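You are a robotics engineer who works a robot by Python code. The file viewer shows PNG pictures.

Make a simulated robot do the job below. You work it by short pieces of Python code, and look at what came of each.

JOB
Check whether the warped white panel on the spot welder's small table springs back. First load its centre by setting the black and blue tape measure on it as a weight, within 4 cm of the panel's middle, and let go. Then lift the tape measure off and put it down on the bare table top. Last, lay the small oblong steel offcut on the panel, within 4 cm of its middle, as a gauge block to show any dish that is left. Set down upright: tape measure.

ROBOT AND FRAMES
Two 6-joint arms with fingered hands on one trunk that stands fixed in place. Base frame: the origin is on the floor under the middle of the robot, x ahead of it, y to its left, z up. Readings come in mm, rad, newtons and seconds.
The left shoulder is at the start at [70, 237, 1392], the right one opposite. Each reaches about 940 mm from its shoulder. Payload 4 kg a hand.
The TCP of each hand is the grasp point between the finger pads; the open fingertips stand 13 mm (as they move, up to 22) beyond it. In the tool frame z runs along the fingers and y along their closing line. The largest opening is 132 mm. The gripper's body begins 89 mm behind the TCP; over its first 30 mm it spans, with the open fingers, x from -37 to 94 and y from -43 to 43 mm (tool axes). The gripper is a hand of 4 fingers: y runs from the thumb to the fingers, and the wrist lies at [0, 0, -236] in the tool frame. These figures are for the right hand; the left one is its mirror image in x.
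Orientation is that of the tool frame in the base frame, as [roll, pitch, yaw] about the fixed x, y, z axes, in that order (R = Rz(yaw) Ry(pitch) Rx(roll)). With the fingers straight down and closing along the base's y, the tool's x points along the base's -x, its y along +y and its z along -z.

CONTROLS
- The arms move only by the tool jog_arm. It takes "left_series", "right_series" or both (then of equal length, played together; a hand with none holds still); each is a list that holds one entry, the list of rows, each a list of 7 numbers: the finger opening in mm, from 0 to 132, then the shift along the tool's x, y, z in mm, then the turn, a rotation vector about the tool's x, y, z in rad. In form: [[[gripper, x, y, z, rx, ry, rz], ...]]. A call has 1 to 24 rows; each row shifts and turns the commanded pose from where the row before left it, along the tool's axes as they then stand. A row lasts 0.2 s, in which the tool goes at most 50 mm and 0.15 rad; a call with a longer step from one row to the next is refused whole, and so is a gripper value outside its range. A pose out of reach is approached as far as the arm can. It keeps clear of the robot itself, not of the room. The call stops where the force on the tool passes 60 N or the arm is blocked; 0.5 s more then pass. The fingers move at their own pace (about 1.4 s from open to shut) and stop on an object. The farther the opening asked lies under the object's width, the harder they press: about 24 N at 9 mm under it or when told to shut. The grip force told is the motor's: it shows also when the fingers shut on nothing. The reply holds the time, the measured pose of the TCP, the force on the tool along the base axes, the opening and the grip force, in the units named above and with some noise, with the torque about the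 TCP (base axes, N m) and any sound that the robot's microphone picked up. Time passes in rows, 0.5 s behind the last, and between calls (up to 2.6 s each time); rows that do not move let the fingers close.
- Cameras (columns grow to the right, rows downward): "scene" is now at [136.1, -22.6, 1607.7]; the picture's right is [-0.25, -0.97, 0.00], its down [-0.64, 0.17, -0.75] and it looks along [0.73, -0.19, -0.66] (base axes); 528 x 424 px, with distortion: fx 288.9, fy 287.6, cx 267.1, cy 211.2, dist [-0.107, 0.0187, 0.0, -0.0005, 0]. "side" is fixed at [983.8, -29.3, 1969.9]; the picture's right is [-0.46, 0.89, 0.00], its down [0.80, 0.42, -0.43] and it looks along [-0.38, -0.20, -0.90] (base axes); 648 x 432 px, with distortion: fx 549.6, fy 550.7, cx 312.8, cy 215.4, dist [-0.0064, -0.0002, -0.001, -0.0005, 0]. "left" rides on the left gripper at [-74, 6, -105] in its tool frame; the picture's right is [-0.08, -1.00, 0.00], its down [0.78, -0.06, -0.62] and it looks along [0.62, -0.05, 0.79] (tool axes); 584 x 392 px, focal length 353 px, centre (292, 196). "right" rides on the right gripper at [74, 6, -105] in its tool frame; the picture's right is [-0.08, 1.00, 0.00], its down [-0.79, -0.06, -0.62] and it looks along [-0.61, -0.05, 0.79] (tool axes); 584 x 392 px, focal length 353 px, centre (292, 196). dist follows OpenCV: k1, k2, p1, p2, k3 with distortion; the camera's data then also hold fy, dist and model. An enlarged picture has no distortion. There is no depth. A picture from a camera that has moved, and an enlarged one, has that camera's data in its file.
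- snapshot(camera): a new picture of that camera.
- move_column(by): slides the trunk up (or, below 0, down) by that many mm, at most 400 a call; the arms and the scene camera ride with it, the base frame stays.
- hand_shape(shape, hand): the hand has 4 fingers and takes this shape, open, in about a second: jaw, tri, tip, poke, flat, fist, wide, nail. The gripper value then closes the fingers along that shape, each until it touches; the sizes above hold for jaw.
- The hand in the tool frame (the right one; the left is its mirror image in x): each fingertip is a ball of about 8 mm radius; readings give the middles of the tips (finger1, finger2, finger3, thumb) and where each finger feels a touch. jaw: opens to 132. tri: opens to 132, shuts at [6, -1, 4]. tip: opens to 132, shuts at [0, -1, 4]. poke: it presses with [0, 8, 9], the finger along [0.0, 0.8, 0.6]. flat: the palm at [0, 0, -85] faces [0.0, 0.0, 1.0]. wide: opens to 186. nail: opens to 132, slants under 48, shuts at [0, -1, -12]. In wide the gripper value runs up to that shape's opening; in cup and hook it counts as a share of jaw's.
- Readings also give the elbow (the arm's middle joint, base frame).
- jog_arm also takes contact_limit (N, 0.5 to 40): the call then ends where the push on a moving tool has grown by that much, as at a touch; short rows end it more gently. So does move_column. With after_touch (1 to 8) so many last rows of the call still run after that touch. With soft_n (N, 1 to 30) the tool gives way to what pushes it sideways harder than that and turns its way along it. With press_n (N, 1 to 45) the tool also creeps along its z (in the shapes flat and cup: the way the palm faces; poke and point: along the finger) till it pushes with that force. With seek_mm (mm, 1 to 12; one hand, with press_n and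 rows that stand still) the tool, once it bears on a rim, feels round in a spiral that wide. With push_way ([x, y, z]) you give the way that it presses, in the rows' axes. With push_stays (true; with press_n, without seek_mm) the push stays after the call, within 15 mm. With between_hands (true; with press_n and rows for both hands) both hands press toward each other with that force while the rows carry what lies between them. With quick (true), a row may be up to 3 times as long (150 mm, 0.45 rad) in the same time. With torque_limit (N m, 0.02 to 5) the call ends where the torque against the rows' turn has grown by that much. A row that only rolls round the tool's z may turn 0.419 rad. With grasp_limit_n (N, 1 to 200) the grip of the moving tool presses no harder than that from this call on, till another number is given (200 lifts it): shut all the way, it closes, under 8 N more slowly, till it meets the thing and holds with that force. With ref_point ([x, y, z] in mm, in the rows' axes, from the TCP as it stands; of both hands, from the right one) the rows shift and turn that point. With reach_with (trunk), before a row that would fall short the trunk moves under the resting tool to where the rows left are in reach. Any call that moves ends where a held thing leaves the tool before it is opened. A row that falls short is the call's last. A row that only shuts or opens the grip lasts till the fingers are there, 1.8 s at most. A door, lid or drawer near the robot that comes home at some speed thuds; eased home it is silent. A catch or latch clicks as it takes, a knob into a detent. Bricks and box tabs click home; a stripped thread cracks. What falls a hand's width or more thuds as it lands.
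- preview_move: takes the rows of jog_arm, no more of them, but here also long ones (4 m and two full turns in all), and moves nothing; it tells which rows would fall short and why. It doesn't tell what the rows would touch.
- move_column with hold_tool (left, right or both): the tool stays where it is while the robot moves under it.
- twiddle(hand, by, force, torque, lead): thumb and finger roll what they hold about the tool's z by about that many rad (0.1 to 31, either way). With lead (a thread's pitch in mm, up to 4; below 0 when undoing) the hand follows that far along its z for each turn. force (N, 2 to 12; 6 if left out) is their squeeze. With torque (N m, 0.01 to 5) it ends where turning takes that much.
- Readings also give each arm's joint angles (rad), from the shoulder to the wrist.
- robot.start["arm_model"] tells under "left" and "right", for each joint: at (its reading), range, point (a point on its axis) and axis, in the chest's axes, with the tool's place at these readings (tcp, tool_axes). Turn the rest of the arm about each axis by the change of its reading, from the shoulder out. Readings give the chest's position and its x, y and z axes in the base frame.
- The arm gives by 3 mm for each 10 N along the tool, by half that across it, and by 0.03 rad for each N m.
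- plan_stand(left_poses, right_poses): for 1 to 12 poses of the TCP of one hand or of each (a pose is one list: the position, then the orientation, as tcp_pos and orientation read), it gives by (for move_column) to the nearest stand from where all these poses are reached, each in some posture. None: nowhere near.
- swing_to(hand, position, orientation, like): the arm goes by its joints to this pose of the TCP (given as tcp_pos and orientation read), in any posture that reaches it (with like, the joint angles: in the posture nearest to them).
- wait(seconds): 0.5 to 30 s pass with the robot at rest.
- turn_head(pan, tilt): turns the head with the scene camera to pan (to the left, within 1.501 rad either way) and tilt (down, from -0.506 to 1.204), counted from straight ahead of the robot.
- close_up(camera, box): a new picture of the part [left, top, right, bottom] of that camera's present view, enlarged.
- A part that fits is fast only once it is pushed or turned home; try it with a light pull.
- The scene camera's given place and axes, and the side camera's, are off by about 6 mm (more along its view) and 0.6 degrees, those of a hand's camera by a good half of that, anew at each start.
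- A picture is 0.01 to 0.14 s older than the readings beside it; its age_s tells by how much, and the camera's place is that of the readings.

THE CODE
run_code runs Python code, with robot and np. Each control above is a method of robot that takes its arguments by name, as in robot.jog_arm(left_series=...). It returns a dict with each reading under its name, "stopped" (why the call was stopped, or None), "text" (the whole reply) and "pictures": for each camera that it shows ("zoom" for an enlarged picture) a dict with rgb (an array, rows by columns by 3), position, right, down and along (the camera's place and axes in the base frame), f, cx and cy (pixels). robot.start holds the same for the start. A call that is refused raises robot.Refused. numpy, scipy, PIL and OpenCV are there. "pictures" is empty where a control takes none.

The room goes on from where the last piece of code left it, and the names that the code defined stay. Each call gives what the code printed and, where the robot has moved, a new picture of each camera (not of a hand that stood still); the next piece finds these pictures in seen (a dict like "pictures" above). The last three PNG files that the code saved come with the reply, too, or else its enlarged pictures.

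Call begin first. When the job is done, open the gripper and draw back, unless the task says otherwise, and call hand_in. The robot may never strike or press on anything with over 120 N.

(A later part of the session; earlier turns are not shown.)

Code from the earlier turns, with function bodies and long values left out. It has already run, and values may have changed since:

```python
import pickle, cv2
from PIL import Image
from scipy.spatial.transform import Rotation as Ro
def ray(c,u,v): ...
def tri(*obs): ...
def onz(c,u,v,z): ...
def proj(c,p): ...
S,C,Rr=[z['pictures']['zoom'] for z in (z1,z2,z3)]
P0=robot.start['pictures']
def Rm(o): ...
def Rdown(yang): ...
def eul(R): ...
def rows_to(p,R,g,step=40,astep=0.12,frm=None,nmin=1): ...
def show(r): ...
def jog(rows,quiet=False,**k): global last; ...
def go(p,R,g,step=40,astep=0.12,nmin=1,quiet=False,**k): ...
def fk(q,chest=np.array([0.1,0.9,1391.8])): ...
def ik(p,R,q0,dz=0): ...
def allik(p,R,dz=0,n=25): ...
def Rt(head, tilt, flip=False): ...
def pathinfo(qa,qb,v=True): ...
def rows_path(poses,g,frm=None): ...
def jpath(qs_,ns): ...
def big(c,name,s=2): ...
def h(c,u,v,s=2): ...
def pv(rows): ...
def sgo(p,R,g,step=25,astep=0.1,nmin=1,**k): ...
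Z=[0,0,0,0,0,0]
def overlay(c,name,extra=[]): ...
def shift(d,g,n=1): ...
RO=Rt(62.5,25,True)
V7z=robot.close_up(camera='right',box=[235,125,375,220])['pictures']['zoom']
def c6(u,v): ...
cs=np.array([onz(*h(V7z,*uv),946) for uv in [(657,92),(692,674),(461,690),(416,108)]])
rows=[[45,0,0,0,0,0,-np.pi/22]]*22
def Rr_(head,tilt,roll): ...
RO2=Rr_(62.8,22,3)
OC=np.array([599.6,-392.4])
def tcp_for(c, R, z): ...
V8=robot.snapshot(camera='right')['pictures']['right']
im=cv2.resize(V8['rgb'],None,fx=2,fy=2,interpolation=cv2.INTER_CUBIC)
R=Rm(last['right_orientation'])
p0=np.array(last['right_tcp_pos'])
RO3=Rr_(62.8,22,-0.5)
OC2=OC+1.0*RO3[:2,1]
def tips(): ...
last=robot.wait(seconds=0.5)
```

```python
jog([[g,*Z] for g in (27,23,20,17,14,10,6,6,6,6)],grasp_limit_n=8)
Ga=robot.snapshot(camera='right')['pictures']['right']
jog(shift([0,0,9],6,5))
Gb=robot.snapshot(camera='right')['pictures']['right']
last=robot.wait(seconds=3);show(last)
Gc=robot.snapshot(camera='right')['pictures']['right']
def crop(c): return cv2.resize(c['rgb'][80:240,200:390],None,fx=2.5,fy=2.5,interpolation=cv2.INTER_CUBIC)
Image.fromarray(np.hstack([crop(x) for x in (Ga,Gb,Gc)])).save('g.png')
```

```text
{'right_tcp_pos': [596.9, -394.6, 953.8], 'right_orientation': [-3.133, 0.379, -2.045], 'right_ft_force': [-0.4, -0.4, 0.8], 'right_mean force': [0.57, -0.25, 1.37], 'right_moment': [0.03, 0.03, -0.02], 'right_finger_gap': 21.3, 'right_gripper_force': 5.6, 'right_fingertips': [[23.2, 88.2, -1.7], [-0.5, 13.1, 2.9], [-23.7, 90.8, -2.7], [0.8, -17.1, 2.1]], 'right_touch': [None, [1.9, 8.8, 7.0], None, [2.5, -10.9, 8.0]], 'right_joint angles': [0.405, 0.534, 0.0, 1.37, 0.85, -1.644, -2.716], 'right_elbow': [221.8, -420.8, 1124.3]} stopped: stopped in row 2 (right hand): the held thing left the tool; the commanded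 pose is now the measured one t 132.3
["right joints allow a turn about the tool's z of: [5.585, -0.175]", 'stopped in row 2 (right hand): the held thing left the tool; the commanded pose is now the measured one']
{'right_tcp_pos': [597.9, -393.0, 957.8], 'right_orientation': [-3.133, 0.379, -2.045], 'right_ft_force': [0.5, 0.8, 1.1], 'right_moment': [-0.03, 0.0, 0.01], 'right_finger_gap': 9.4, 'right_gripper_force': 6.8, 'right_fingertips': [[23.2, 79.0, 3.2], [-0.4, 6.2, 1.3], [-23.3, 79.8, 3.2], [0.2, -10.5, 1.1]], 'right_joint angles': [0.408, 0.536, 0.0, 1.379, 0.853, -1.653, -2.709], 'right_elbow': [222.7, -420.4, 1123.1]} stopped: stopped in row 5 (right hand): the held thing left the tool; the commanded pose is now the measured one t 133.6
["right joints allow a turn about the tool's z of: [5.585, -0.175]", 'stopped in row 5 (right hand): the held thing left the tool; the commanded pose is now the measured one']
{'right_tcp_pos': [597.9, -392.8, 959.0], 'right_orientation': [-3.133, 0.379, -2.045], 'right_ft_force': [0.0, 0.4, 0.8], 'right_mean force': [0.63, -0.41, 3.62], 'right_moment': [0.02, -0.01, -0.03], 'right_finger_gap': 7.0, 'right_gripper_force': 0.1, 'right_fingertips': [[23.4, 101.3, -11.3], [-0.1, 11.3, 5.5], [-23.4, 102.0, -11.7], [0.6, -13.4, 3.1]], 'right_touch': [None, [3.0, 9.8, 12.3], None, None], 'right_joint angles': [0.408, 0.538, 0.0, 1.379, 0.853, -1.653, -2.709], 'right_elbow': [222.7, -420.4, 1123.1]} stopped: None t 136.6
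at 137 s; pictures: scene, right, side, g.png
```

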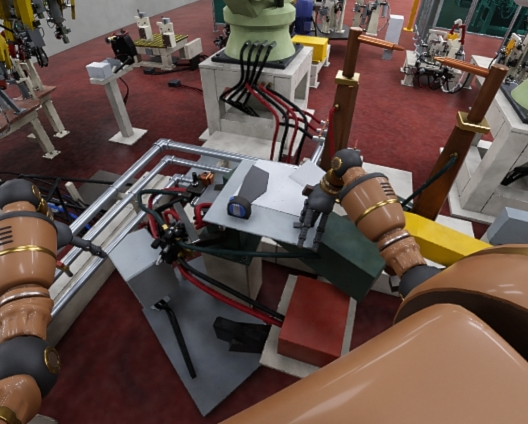

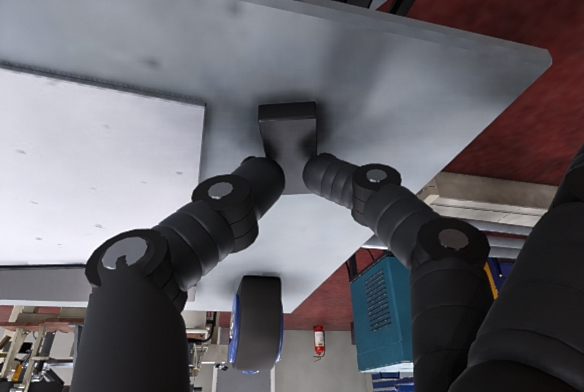

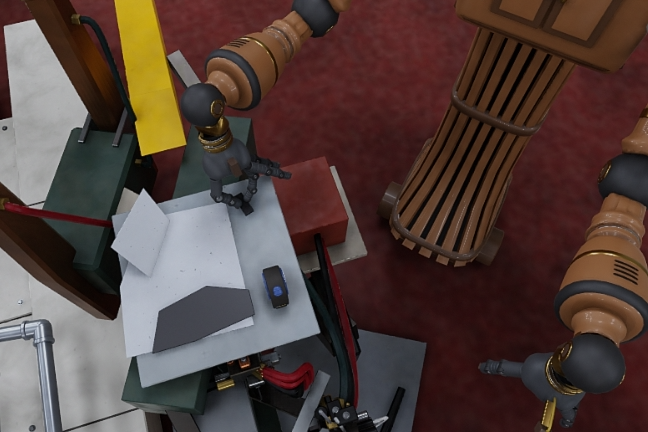

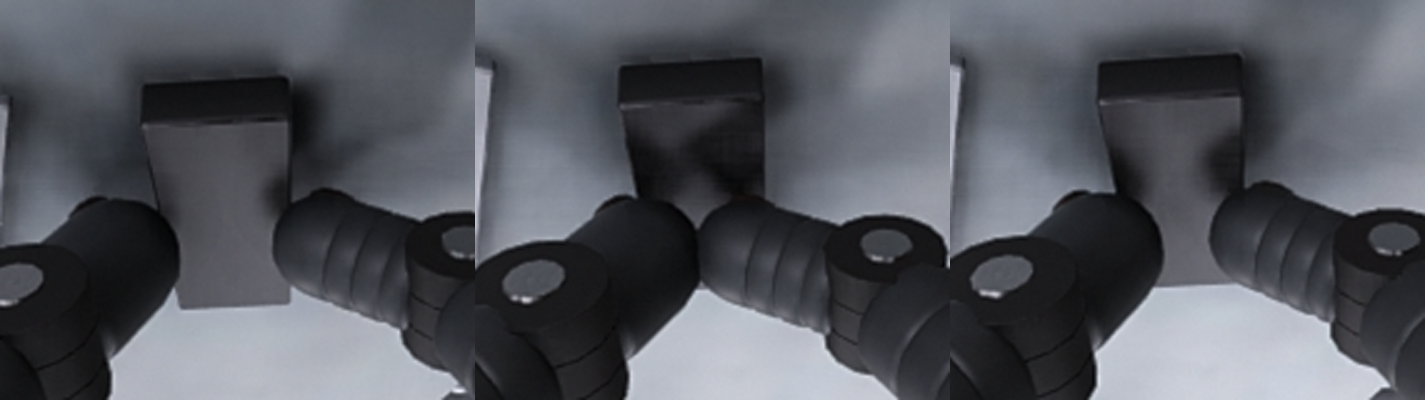

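```python
jog(shift([0,0,12],7,3),quiet=True)
sgo([598,-393,1015],RO3,30,step=10,quiet=True)
last=robot.hand_shape(shape='nail',hand='right');show(last)
ims=[]
for g in (48,32,20):
    jog([[g,*Z]]*6,quiet=True);print(g,last['right_finger_gap'],last['right_fingertips'])
    ims.append(robot.snapshot(camera='right')['pictures']['right']['rgb'])
Image.fromarray(np.hstack(ims[1:])).save('n.png')
p=proj(robot.snapshot(camera='scene')['pictures']['scene'],[590,-385,1020])
zz=robot.close_up(camera='scene',box=[int(p[0]-44),int(p[1]-40),int(p[0]+44),int(p[1]+36)])['pictures']['zoom'];big(zz,'b.png')
```

```text
every row is in reach
{'right_tcp_pos': [596.8, -392.0, 1016.0], 'right_orientation': [-3.13, 0.379, -2.044], 'right_ft_force': [0.3, 0.0, -0.7], 'right_moment': [-0.04, -0.02, 0.03], 'right_finger_gap': 130.4, 'right_gripper_force': 0.1, 'right_fingertips': [[23.4, 101.3, -11.3], [-0.9, 73.7, 4.6], [-23.4, 102.0, -11.7], [-0.1, -70.9, 4.8]], 'right_joint angles': [0.449, 0.583, 0.0, 1.473, 0.908, -1.758, -2.627], 'right_elbow': [226.9, -434.4, 1136.6]} stopped: None t 140.2
48 48.6 [[22.7, 103.7, -13.1], [0.0, 32.4, -11.3], [-22.8, 97.9, -7.8], [0.3, -33.2, -12.6]]
32 31.6 [[21.7, 100.8, -10.9], [0.2, 23.9, -11.1], [-22.5, 103.2, -11.0], [-0.1, -26.4, -12.1]]
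20 20.2 [[23.5, 99.1, -8.7], [0.3, 17.3, -11.0], [-23.3, 99.7, -9.6], [0.2, -19.9, -12.0]]
at 148 s; pictures: scene, right, side, n.png, b.png
```

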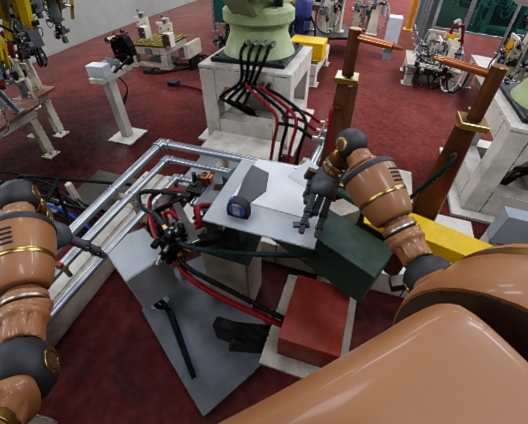

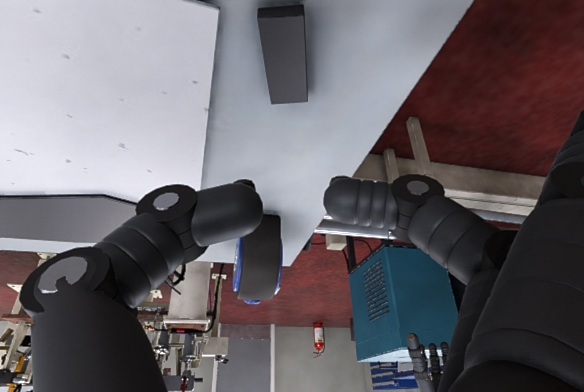

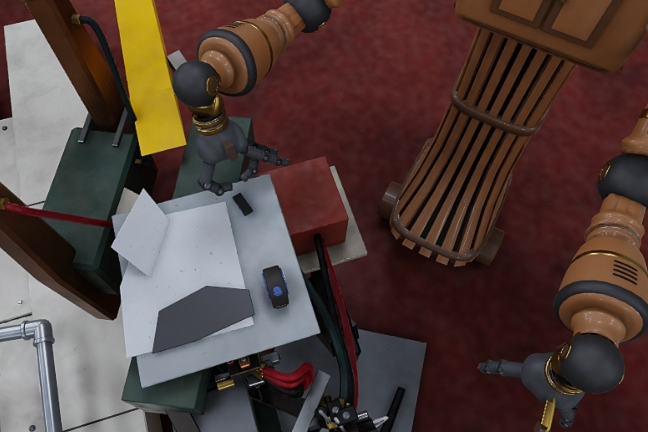

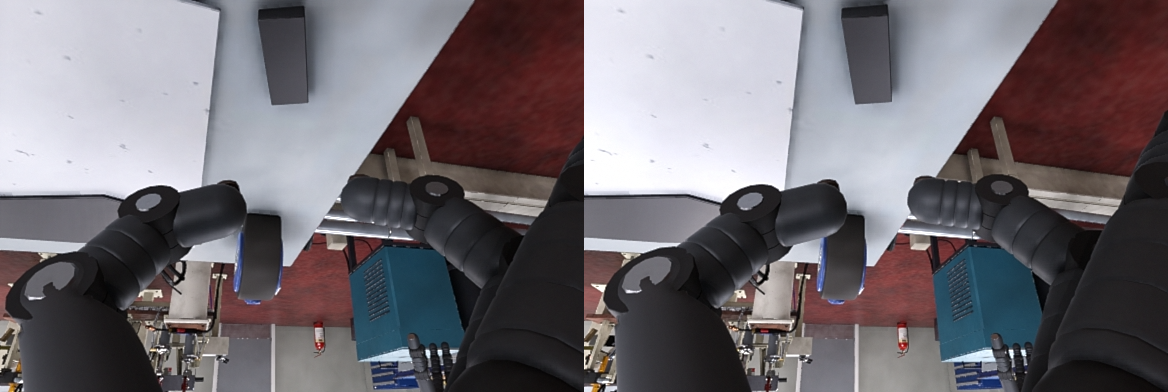

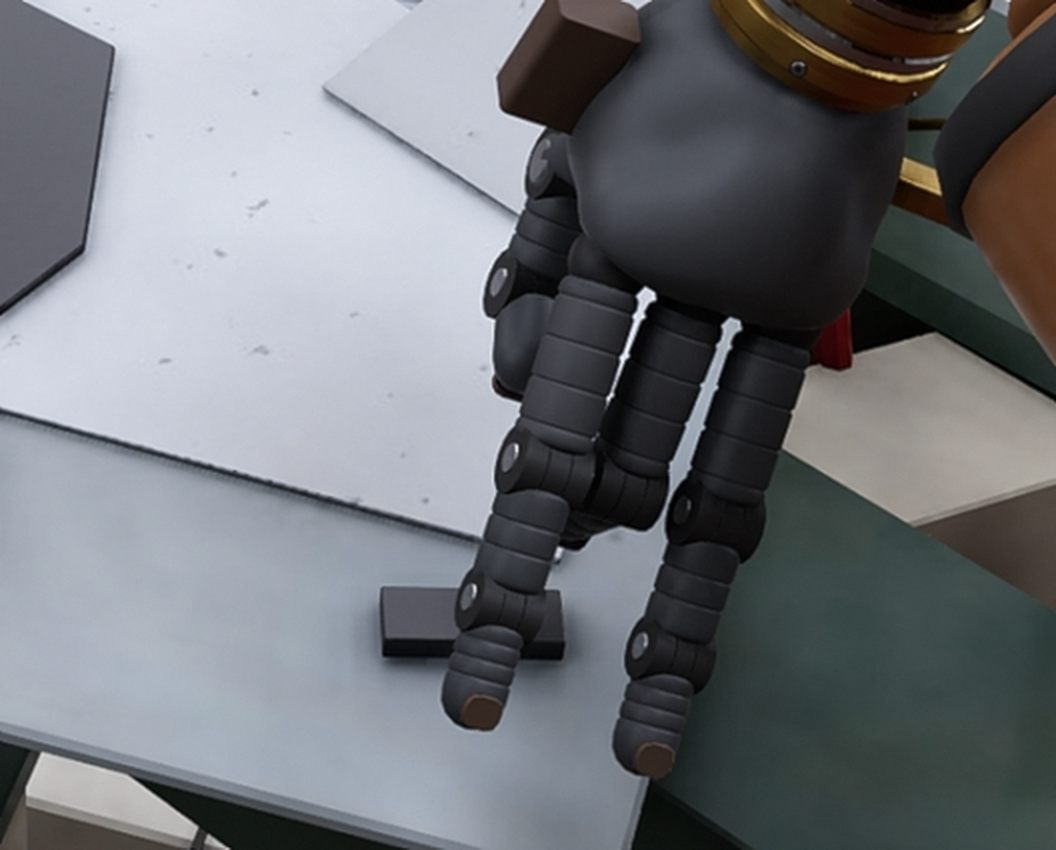

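```python
qc=np.array(last['right_joint angles'])
for t in (0,3,6):
    for z in (942,1000,1030):
        print('pick',t,z,ik(np.array([599.6,-392.4,z]),Rt(62.8,t,False),qc)[:2])
def Rlean(yang,lean):
    R=Rdown(yang);return R@Ro.from_rotvec([-np.radians(lean),0,0]).as_matrix()
print(Rlean(-14,10))
for dz in (-150,-200):
    for lean in (8,10,12):
        for p in ([780,-418,946],[780,-418,990]):
            q,e,pts=ik(np.array(p,float),Rlean(-14,lean),[1.2,.25,0,.5,0.05,-1.6,0.2],dz);print(dz,lean,p,q,round(e,1),pts[3].round())
sc=robot.snapshot(camera='scene')['pictures']['scene'];sd=robot.snapshot(camera='side')['pictures']['side']
for c,nm in ((sc,'a.png'),(sd,'b.png')):
    im=cv2.resize(c['rgb'],None,fx=2,fy=2,interpolation=cv2.INTER_CUBIC)
    for y in (152,322):
        for z in np.arange(0,1000,100):
            u,v=proj(c,[699,y,z])*2;cv2.circle(im,(int(u),int(v)),3,(0,255,0) if z>=700 else (0,255,255),-1)
    Image.fromarray(im).save(nm)
print(proj(P0['left'],[699,152,750]),proj(P0['left'],[699,322,750]))
```

```text
pick 0 942 (array([ 0.52 ,  0.336,  0.   ,  1.315,  0.302, -1.847, -2.754]), np.float64(2.2785602518031535e-13))
pick 0 1000 (array([ 0.567,  0.36 ,  0.   ,  1.408,  0.331, -1.985, -2.729]), np.float64(3.8874485655071387e-13))
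pick 0 1030 (array([ 0.576,  0.388,  0.   ,  1.462,  0.378, -2.007, -2.707]), np.float64(10.140141223525667))
pick 3 942 (array([ 0.505,  0.363,  0.   ,  1.325,  0.379, -1.825, -2.744]), np.float64(3.291951945216106e-13))
pick 3 1000 (array([ 0.553,  0.39 ,  0.   ,  1.418,  0.413, -1.96 , -2.71 ]), np.float64(4.577150143055242e-13))
pick 3 1030 (array([ 0.575,  0.41 ,  0.   ,  1.462,  0.445, -2.007, -2.689]), np.float64(4.287510797402394))
pick 6 942 (array([ 0.491,  0.39 ,  0.   ,  1.332,  0.455, -1.8  , -2.736]), np.float64(1.5050797789082692e-12))
pick 6 1000 (array([ 0.538,  0.42 ,  0.   ,  1.426,  0.493, -1.932, -2.693]), np.float64(2.740059203392949e-11))
pick 6 1030 (array([ 0.571,  0.432,  0.   ,  1.462,  0.512, -1.998, -2.672]), np.float64(1.373446004828718e-12))
[[ 0.242  0.956  0.168]
 [ 0.97  -0.238 -0.042]
 [ 0.     0.174 -0.985]]
-150 8 [780, -418, 946] [ 1.389  0.252  0.     0.179  0.045 -1.433 -0.003] 0.3 [ 417. -325. 1210.]
-150 8 [780, -418, 990] [ 1.376  0.255  0.     0.334  0.049 -1.576  0.001] 0.0 [ 416. -326. 1206.]
-150 10 [780, -418, 946] [ 1.238  0.258  0.     0.473  0.082 -1.547  0.013] 0.0 [ 407. -327. 1159.]
-150 10 [780, -418, 990] [ 1.279  0.26   0.     0.52   0.074 -1.634  0.012] 0.0 [ 410. -328. 1173.]
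-150 12 [780, -418, 946] [ 1.171  0.262  0.     0.6    0.098 -1.573  0.023] 0.0 [ 401. -328. 1136.]
-150 12 [780, -418, 990] [ 1.218  0.265  0.     0.636  0.09  -1.655  0.022] 0.0 [ 405. -329. 1152.]
-200 8 [780, -418, 946] [ 1.382  0.255  0.     0.338  0.048 -1.587  0.001] 0.0 [ 416. -326. 1158.]
-200 8 [780, -418, 990] [ 1.459  0.254  0.     0.314  0.029 -1.638 -0.003] 0.0 [ 418. -326. 1185.]
-200 10 [780, -418, 946] [ 1.287  0.26   0.     0.523  0.072 -1.644  0.012] 0.0 [ 411. -328. 1125.]
-200 10 [780, -418, 990] [ 1.357  0.26   0.     0.513  0.056 -1.703  0.007] 0.0 [ 415. -328. 1149.]
-200 12 [780, -418, 946] [ 1.226  0.265  0.     0.638  0.088 -1.665  0.021] 0.0 [ 406. -329. 1105.]
-200 12 [780, -418, 990] [ 1.296  0.264  0.     0.632  0.073 -1.727  0.016] 0.0 [ 411. -329. 1128.]
[384.321  29.426] [199.722  13.541]
at 148 s; pictures: a.png, b.png
```

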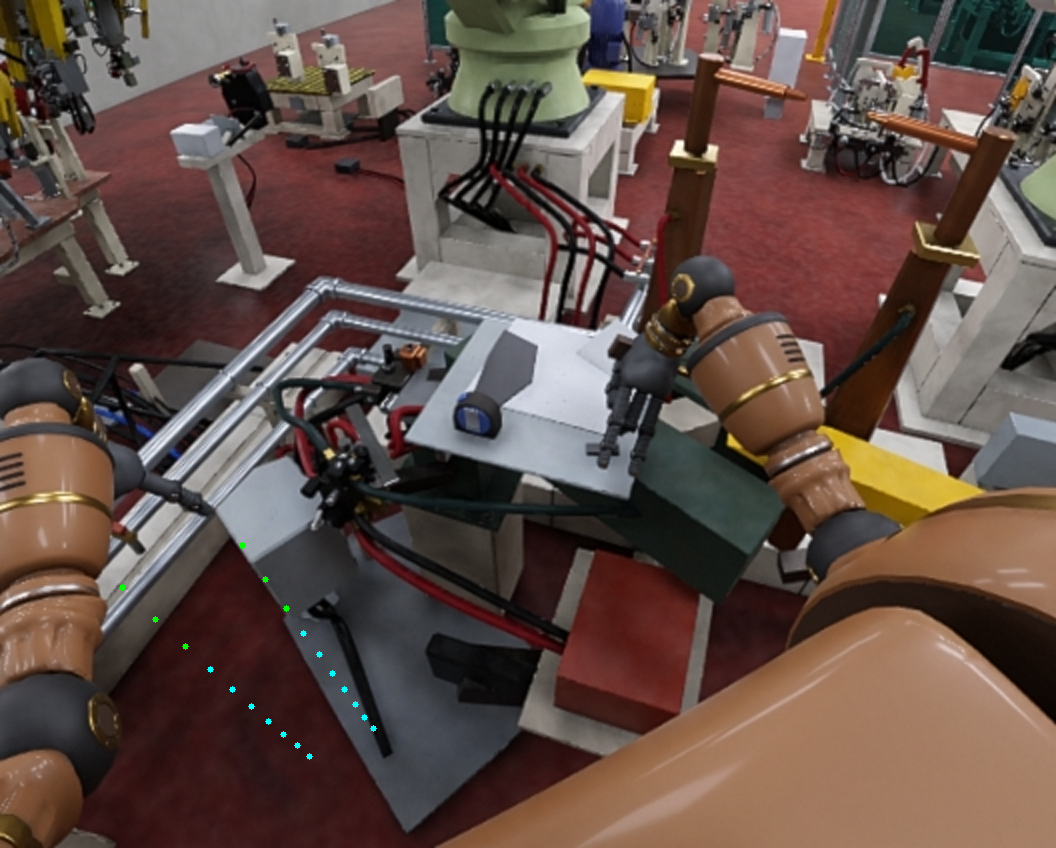

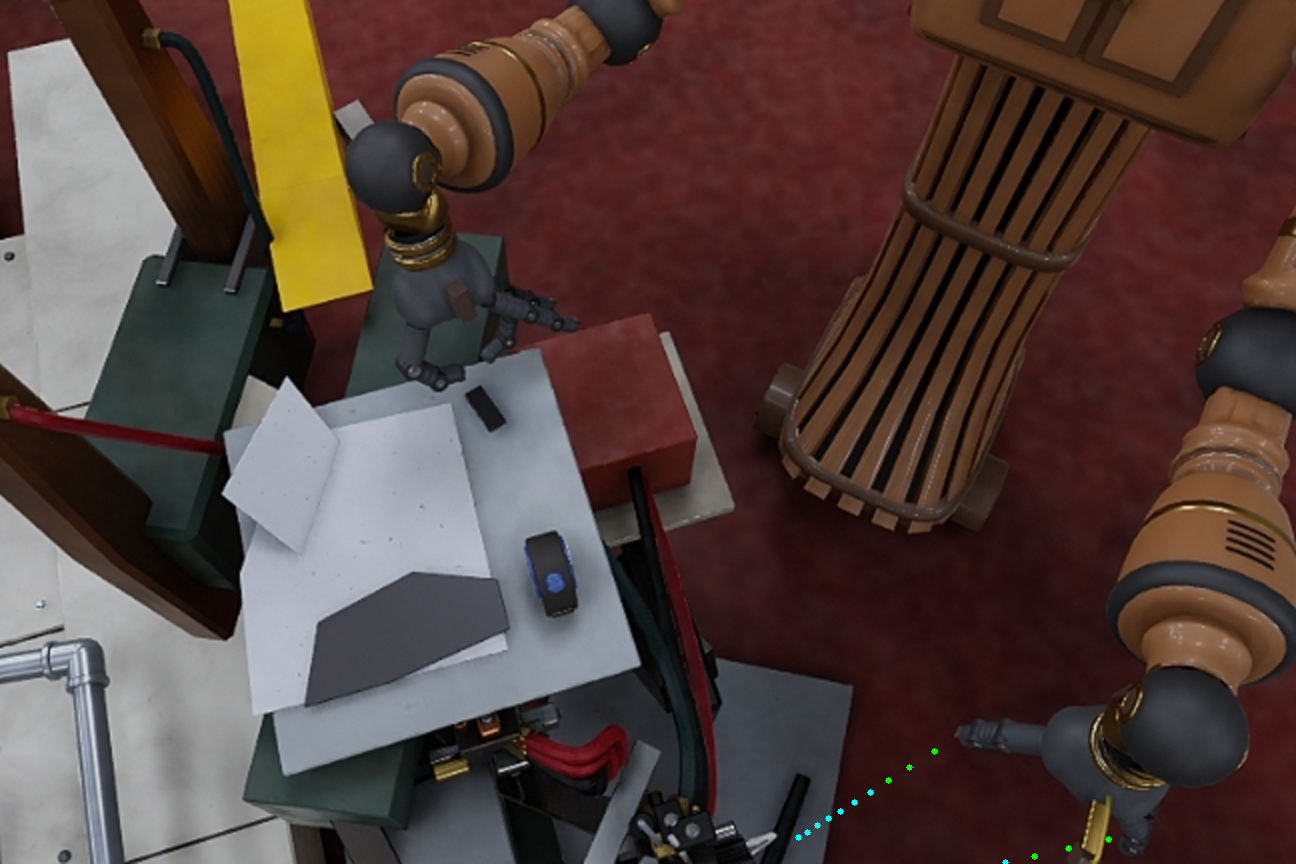

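```python
RD=Rt(62.8,0,False)
sgo([599,-392,985],RD,30,step=6,astep=0.05,quiet=True)
sgo([599,-392,962],RD,30,step=5,contact_limit=3)
V9=robot.snapshot(camera='right')['pictures']['right']
im=cv2.resize(V9['rgb'],None,fx=2,fy=2,interpolation=cv2.INTER_CUBIC)
cv2.polylines(im,[np.array([proj(V9,p)*2+.5 for p in cs]).round().astype(np.int32)],True,(0,255,0),1)
Image.fromarray(im).save('o.png');print(tips())
```

```text
every row is in reach
every row is in reach
{'right_tcp_pos': [598.5, -392.8, 959.7], 'right_orientation': [-3.139, -0.003, -2.042], 'right_ft_force': [0.1, -0.3, -0.3], 'right_moment': [0.01, -0.04, 0.01], 'right_finger_gap': 28.8, 'right_gripper_force': 0.0, 'right_fingertips': [[23.5, 99.1, -8.7], [-1.1, 22.8, -11.0], [-23.3, 99.7, -9.6], [-0.2, -23.6, -12.5]], 'right_joint angles': [0.527, 0.339, 0.0, 1.356, 0.304, -1.894, -2.745], 'right_elbow': [266.2, -357.7, 1116.2]} stopped: None t 152.0
["right joints allow a turn about the tool's z of: [5.76, -0.175]"]
[[ 499.523 -368.719  968.214]
 [ 578.674 -381.427  970.638]
 [ 520.233 -326.743  968.972]
 [ 619.607 -403.287  972.26 ]]
at 152 s; pictures: scene, right, side, o.png
```

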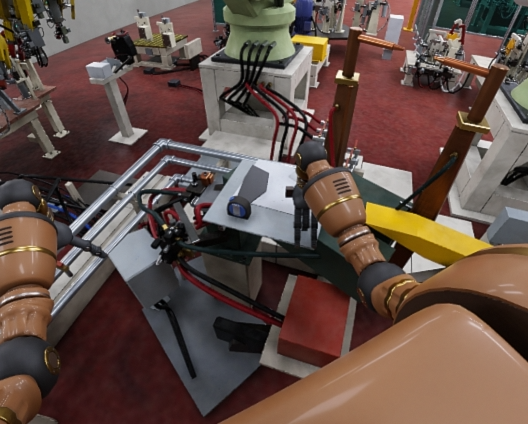

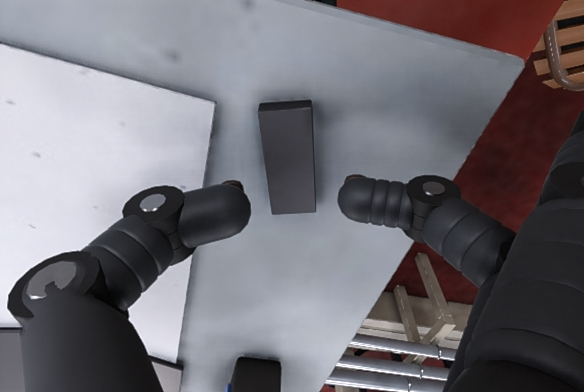

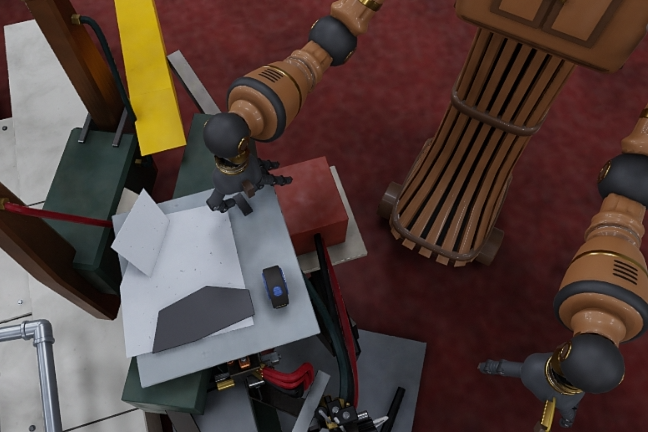

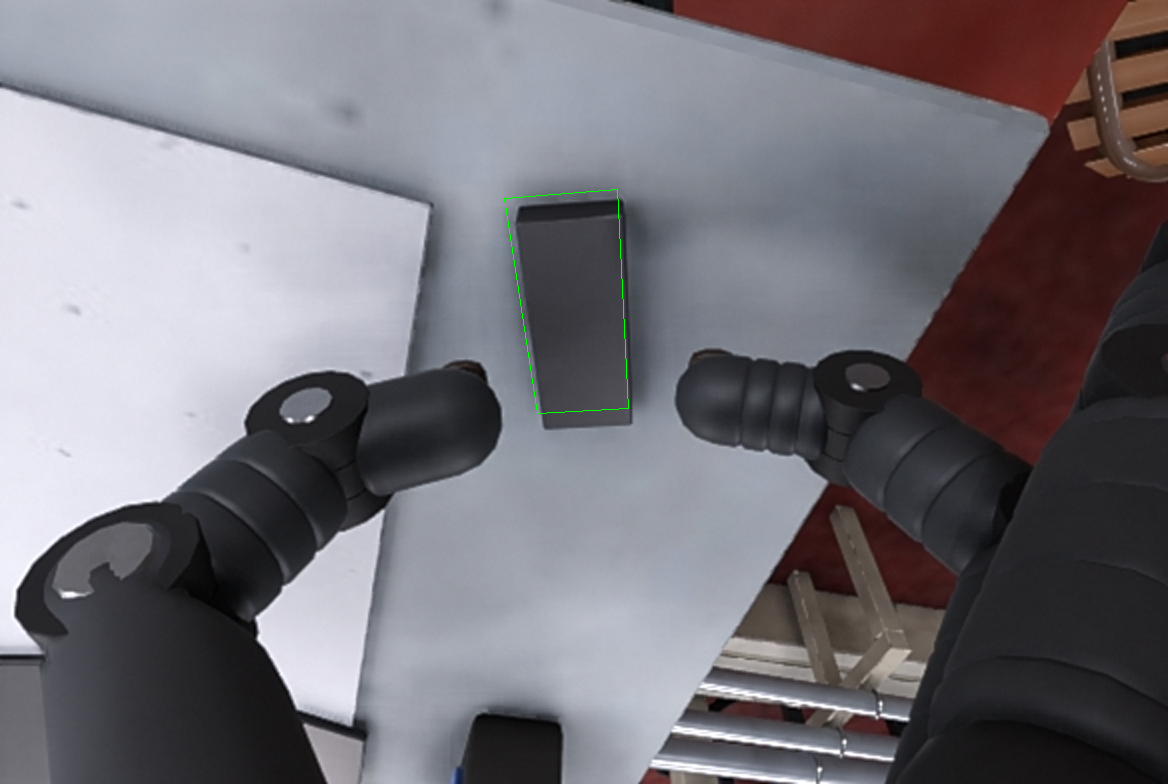

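```python
cs2=np.array([onz(*h(V9,*uv),946) for uv in [(517,223),(622,214),(632,424),(544,429)]]);print(cs2,cs2.mean(0))
pc9=onz(*h(V9,432,205),941);pc8=onz(*h(V8,427,184),941);pc7=onz(*h(V7z,881,652),941);print(pc9,pc8,pc7)
print('table corner',onz(*h(V9,1049,126),937.5),onz(*h(V8,1060,76),937.5))
OC3=cs2.mean(0)[:2]-0.5*(pc9-pc7)[:2];print(OC3)
def ntcp(c,R,z): return np.array([c[0],c[1],z])-R@np.array([0,-1,0.])
sgo(ntcp(OC3,RD,950),RD,30,step=3,contact_limit=3,quiet=True);print(tips()[[1,3]].mean(0))
sgo(ntcp(OC3,RD,932),RD,30,step=1,contact_limit=2.5)
print(tips(),tips()[[1,3]].mean(0))
```

```text
[[ 597.904 -413.907  946.   ]
 [ 580.992 -405.537  946.   ]
 [ 603.417 -361.783  946.   ]
 [ 620.778 -370.711  946.   ]] [ 600.773 -387.985  946.   ]
[ 610.839 -423.337  941.   ] [ 610.228 -426.434  941.   ] [ 611.559 -426.782  941.   ]
table corner [ 510.258 -377.032  937.5  ] [ 510.724 -380.613  937.5  ]
[ 601.133 -389.707]
every row is in reach
[ 599.041 -390.115  961.445]
every row is in reach
{'right_tcp_pos': [603.4, -386.6, 934.2], 'right_orientation': [3.141, 0.0, -2.046], 'right_ft_force': [0.4, -0.3, 0.9], 'right_moment': [-0.02, 0.0, -0.01], 'right_finger_gap': 29.0, 'right_gripper_force': 0.0, 'right_fingertips': [[23.5, 99.1, -8.7], [-1.1, 22.8, -11.0], [-23.3, 99.7, -9.6], [-0.3, -23.8, -12.7]], 'right_touch': [None, [-0.4, 18.0, -2.4], None, [0.1, -24.5, -3.4]], 'right_joint angles': [0.52, 0.319, 0.0, 1.295, 0.286, -1.827, -2.758], 'right_elbow': [267.5, -351.2, 1113.7]} stopped: stopped in row 18 (right hand): the force on the tool changed by as much as was asked; the commanded pose now lies on the row's line, as far along as the tool got t 157.6
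["right joints allow a turn about the tool's z of: [5.76, -0.175]", "stopped in row 18 (right hand): the force on the tool changed by as much as was asked; the commanded pose now lies on the row's line, as far along as the tool got"]
[[ 504.533 -362.158  942.959]
 [ 583.635 -375.193  945.214]
 [ 525.412 -320.27   943.859]
 [ 624.707 -397.226  946.886]] [ 604.171 -386.21   946.05 ]
at 158 s; pictures: scene, right, side
```

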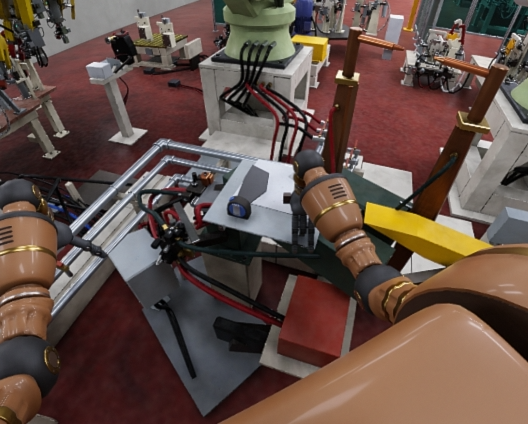

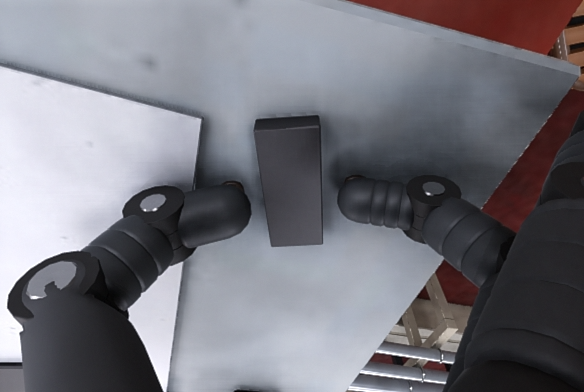

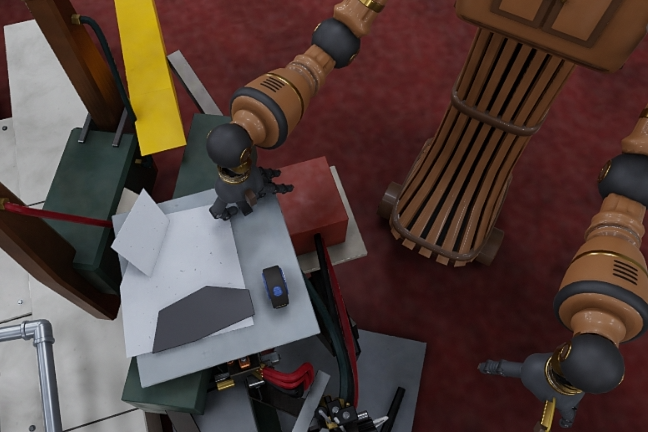

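```python
c=seen['right'];R=Rm(last['right_orientation'])
cam=np.array([74,6,-105.]);cs3=np.array([onz(c,*uv,c['position'][2]-105+11.5) for uv in [(255,130),(320,126),(323,244),(271,246)]])
print('offcut centre in tool frame',R.T@(cs3.mean(0)-c['position'])+cam, np.linalg.norm(cs3[0]-cs3[3]),np.linalg.norm(cs3[0]-cs3[1]))
jog([[30,0,0,-2.5,0,0,0],[30,1.7,0,0,0,0,0],[30,1.7,0,0,0,0,0],[30,0,0,1.5,0,0,0]],quiet=True)
jog([[30,*Z]]*6,press_n=3)
```

```text
offcut centre in tool frame [  1.598   0.72  -11.503] 48.85562560743103 19.07671556225568
{'right_tcp_pos': [601.3, -387.6, 935.2], 'right_orientation': [-3.141, 0.002, -2.042], 'right_ft_force': [0.2, -0.8, 2.5], 'right_mean force': [-0.05, -0.06, 2.73], 'right_moment': [0.0, 0.0, -0.01], 'right_finger_gap': 30.3, 'right_gripper_force': 0.0, 'right_fingertips': [[23.5, 99.1, -8.7], [0.4, 23.1, -10.9], [-23.3, 99.7, -9.6], [-0.4, -23.9, -12.6]], 'right_touch': [None, [0.3, 18.8, -2.7], None, [0.1, -25.8, -2.4]], 'right_joint angles': [0.518, 0.323, 0.0, 1.299, 0.29, -1.827, -2.758], 'right_elbow': [267.8, -348.9, 1114.6]} stopped: None t 160.7
["right joints allow a turn about the tool's z of: [5.76, -0.175]"]
at 161 s; pictures: scene, side
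```

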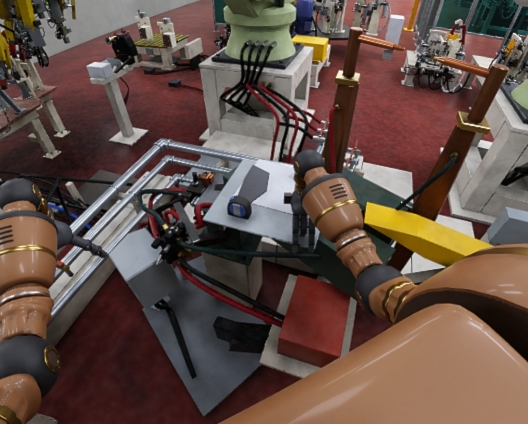

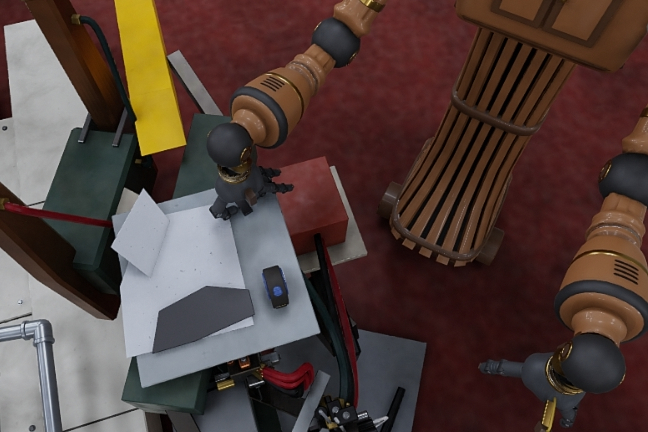

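```python
Ga=robot.snapshot(camera='right')['pictures']['right']
jog([[0,*Z]]*6,grasp_limit_n=5,press_n=3)
Gb=robot.snapshot(camera='right')['pictures']['right']
def crop(c): return cv2.resize(c['rgb'][100:270,190:400],None,fx=2.5,fy=2.5,interpolation=cv2.INTER_CUBIC)
Image.fromarray(np.hstack([crop(x) for x in (Ga,Gb)])).save('g.png')
```

```text
{'right_tcp_pos': [602.7, -388.4, 935.7], 'right_orientation': [3.141, 0.0, -2.044], 'right_ft_force': [0.0, -0.3, 3.0], 'right_mean force': [0.26, -0.05, 2.96], 'right_moment': [0.02, 0.04, -0.01], 'right_finger_gap': 16.4, 'right_gripper_force': 4.8, 'right_fingertips': [[23.5, 92.9, -4.1], [0.8, 14.8, -10.0], [-23.3, 88.7, -2.3], [-0.2, -19.4, -14.0]], 'right_touch': [[24.8, 85.1, -4.0], [0.1, 9.7, -10.7], None, [-0.5, -14.4, -9.2]], 'right_joint angles': [0.517, 0.323, 0.0, 1.299, 0.29, -1.827, -2.758], 'right_elbow': [263.5, -350.9, 1113.2]} stopped: None t 162.4
["right joints allow a turn about the tool's z of: [5.76, -0.175]"]
at 162 s; pictures: scene, right, side, g.png
```

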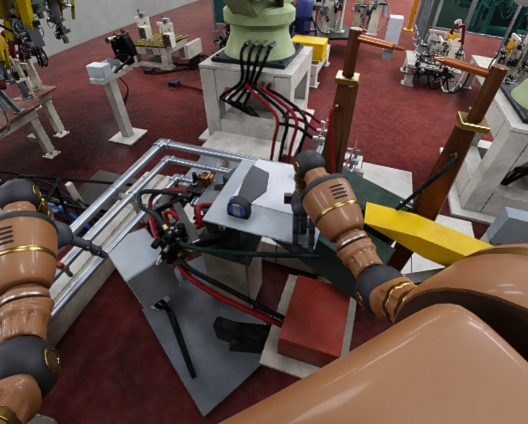

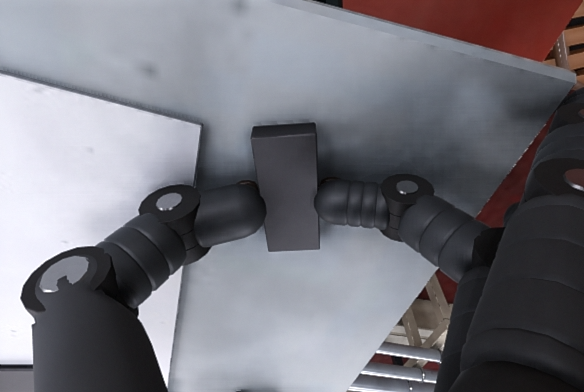

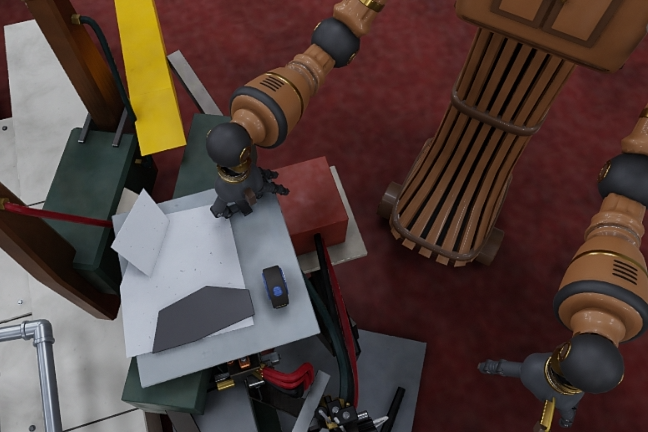

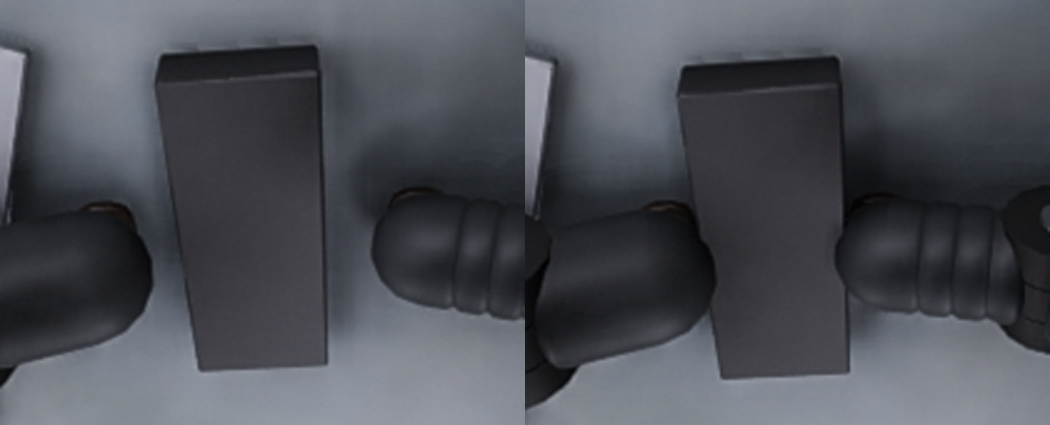

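```python
jog([[0,0,0,-4,0,0,0],[0,0,0,-6,0,0,0],[0,0,0,-6,0,0,0]])
Gc=robot.snapshot(camera='right')['pictures']['right']
last=robot.wait(seconds=3);show(last)
Gd=robot.snapshot(camera='right')['pictures']['right']
Image.fromarray(np.hstack([crop(x) for x in (Gb,Gc,Gd)])).save('g.png')
```

```text
{'right_tcp_pos': [602.2, -387.5, 949.7], 'right_orientation': [3.14, 0.001, -2.043], 'right_ft_force': [0.5, -1.1, 0.4], 'right_moment': [-0.01, -0.04, 0.01], 'right_finger_gap': 15.8, 'right_gripper_force': 5.0, 'right_fingertips': [[23.0, 87.5, -1.1], [0.8, 14.8, -10.0], [-23.5, 83.9, 1.0], [-0.2, -19.4, -14.0]], 'right_touch': [None, [-0.2, 8.5, -11.4], None, [0.1, -11.1, -10.2]], 'right_joint angles': [0.529, 0.325, 0.0, 1.325, 0.293, -1.864, -2.751], 'right_elbow': [267.2, -349.8, 1115.5]} stopped: None t 164.2
["right joints allow a turn about the tool's z of: [5.76, -0.175]"]
{'right_tcp_pos': [602.0, -388.0, 949.4], 'right_orientation': [-3.141, 0.004, -2.043], 'right_ft_force': [0.1, 0.7, -0.5], 'right_mean force': [-0.08, 0.01, -0.6], 'right_moment': [-0.01, -0.01, 0.0], 'right_finger_gap': 15.7, 'right_gripper_force': 5.0, 'right_fingertips': [[23.0, 87.5, -1.1], [0.8, 14.8, -10.0], [-22.6, 81.7, 2.3], [-0.2, -19.4, -14.0]], 'right_touch': [None, [0.2, 8.8, -11.3], None, [0.8, -11.1, -11.1]], 'right_joint angles': [0.529, 0.326, 0.0, 1.325, 0.295, -1.864, -2.751], 'right_elbow': [267.7, -355.0, 1116.0]} stopped: None t 167.2
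at 167 s; pictures: scene, right, side, g.png
```

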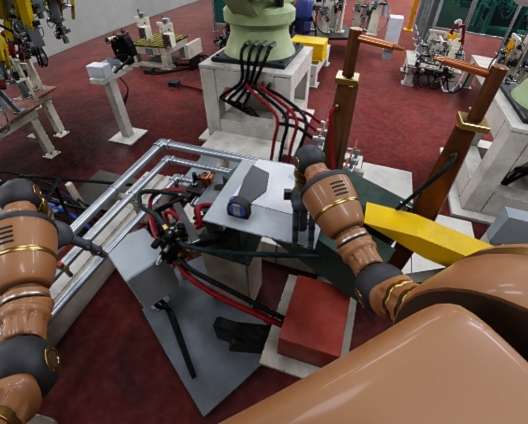

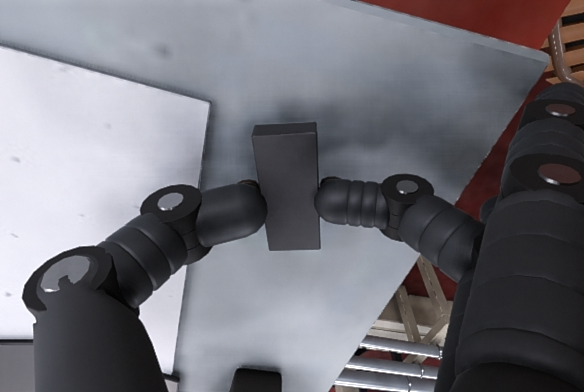

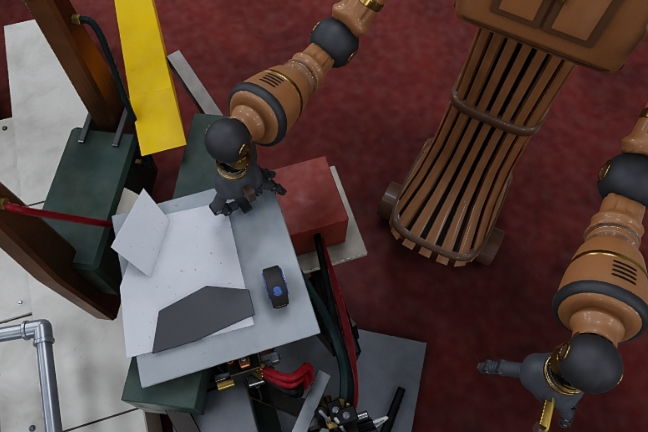

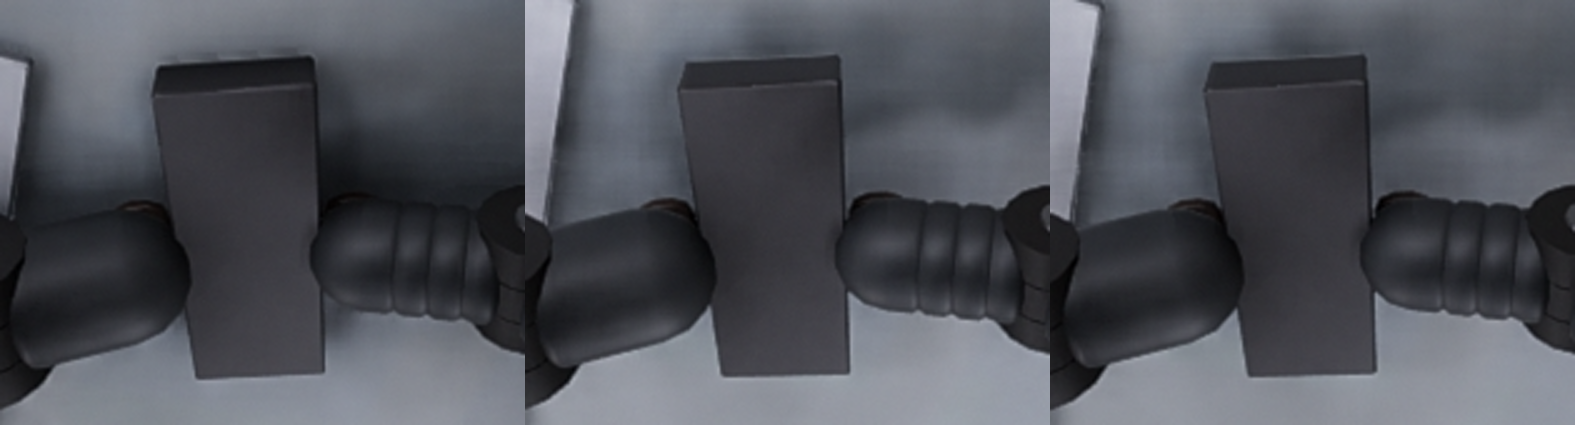

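```python
def held():
    t=last.get('right_touch');ok=last['stopped'] is None and last['right_finger_gap']>13
    print(last['right_tcp_pos'],last['right_finger_gap'],t,last['right_joint angles'],last['stopped'])
    if not ok: raise Exception('check grip')
sgo([602,-388,980],RD,0,step=5,quiet=True);held()
sgo([680,-410,980],Rdown(120),0,step=6,astep=0.05,quiet=True);held()
sgo([690,-410,980],Rdown(53),0,step=6,astep=0.07,quiet=True);held()
sgo([700,-405,980],Rdown(-14),0,step=6,astep=0.07,quiet=True);held()
```

```text
every row is in reach
[600.9, -388.7, 980.7] 15.7 [None, [-0.2, 9.2, -11.2], None, [0.4, -10.4, -10.1]] [0.548, 0.342, 0.0, 1.382, 0.312, -1.941, -2.737] None
every row is in reach
[679.7, -410.6, 981.1] 11.2 None [0.829, 0.298, 0.0, 0.911, 0.202, -1.754, -2.279] None
Traceback (most recent call last):
  File "code51", line 7, in <module>
    sgo([680,-410,980],Rdown(120),0,step=6,astep=0.05,quiet=True);held()
                                                                  ~~~~^^
  File "code51", line 5, in held
    if not ok: raise Exception('check grip')
               ^^^^^^^^^^^^^^^^^^^^^^^^^^^^^
Exception: check grip
at 173 s; pictures: scene, right, side
```

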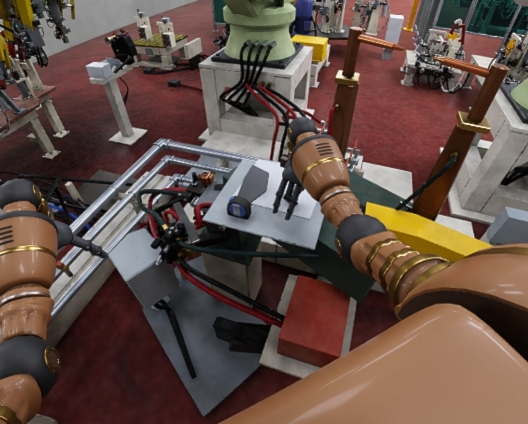

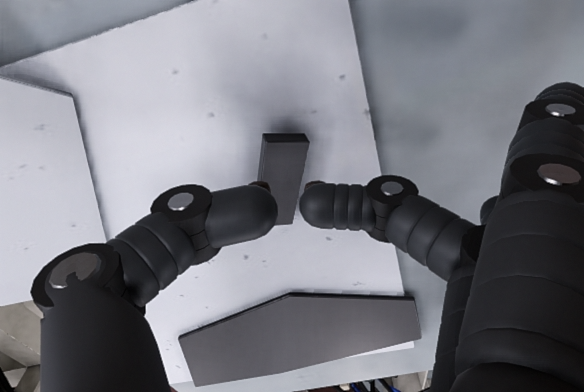

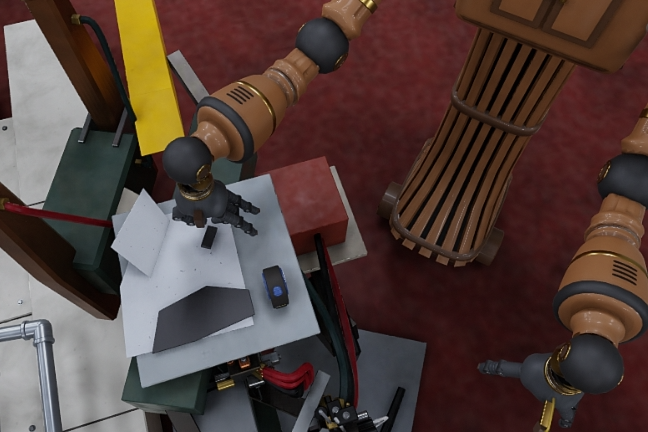

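```python
print(last['text'])
jog([[32,*Z]]*6,quiet=True)
V10=robot.snapshot(camera='right')['pictures']['right'];big(V10,'a.png')
sD=robot.close_up(camera='side',box=[90,150,350,400])['pictures']['zoom']
Image.fromarray(np.hstack([S['rgb'],sD['rgb']])).save('cmp.png')
```

```text
time_s: 173.2
left_tcp_pos: [701.0, 236.8, 999.7]
left_orientation: [3.141, -0.002, 3.141]
left_ft_force: [-0.1, -0.1, -0.5]
left_moment: [-0.01, 0.0, -0.01]
left_finger_gap: 131.7
left_gripper_force: 0.2
left_shape: jaw
left_fingertips: [[-23.2, 74.4, 4.7], [0.1, 74.3, 5.0], [23.1, 73.9, 4.5], [0.1, -76.4, 3.8]]
left_joint angles: [0.853, 0.0, 0.0, 0.97, 0.0, -1.826, 1.571]
left_elbow: [364.0, 237.3, 1181.7]
right_tcp_pos: [679.7, -410.6, 981.1]
right_orientation: [-3.14, 0.004, -2.617]
right_ft_force: [0.5, -0.5, 0.9]
right_moment: [0.03, -0.01, 0.0]
right_finger_gap: 11.2
right_gripper_force: 5.3
right_shape: nail
right_fingertips: [[23.0, 87.5, -1.1], [-0.4, 10.1, -13.0], [-22.6, 81.7, 2.3], [0.0, -14.8, -14.9]]
right_joint angles: [0.829, 0.298, 0.0, 0.911, 0.202, -1.754, -2.279]
right_elbow: [344.7, -341.2, 1184.8]
right joints allow a turn about the tool's z of: [5.236, -0.698]
trunk travel left (down, up): [-876.0, 64.0]
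chest position: [1.5, -0.3, 1393.5]
chest axes: [[1.0, 0.0001, -0.0005], [-0.0001, 1.0, 0.0], [0.0005, 0.0, 1.0]]
head pan, tilt: [-0.45, 0.801]
at 176 s; pictures: scene, right, side, a.png, cmp.png
```

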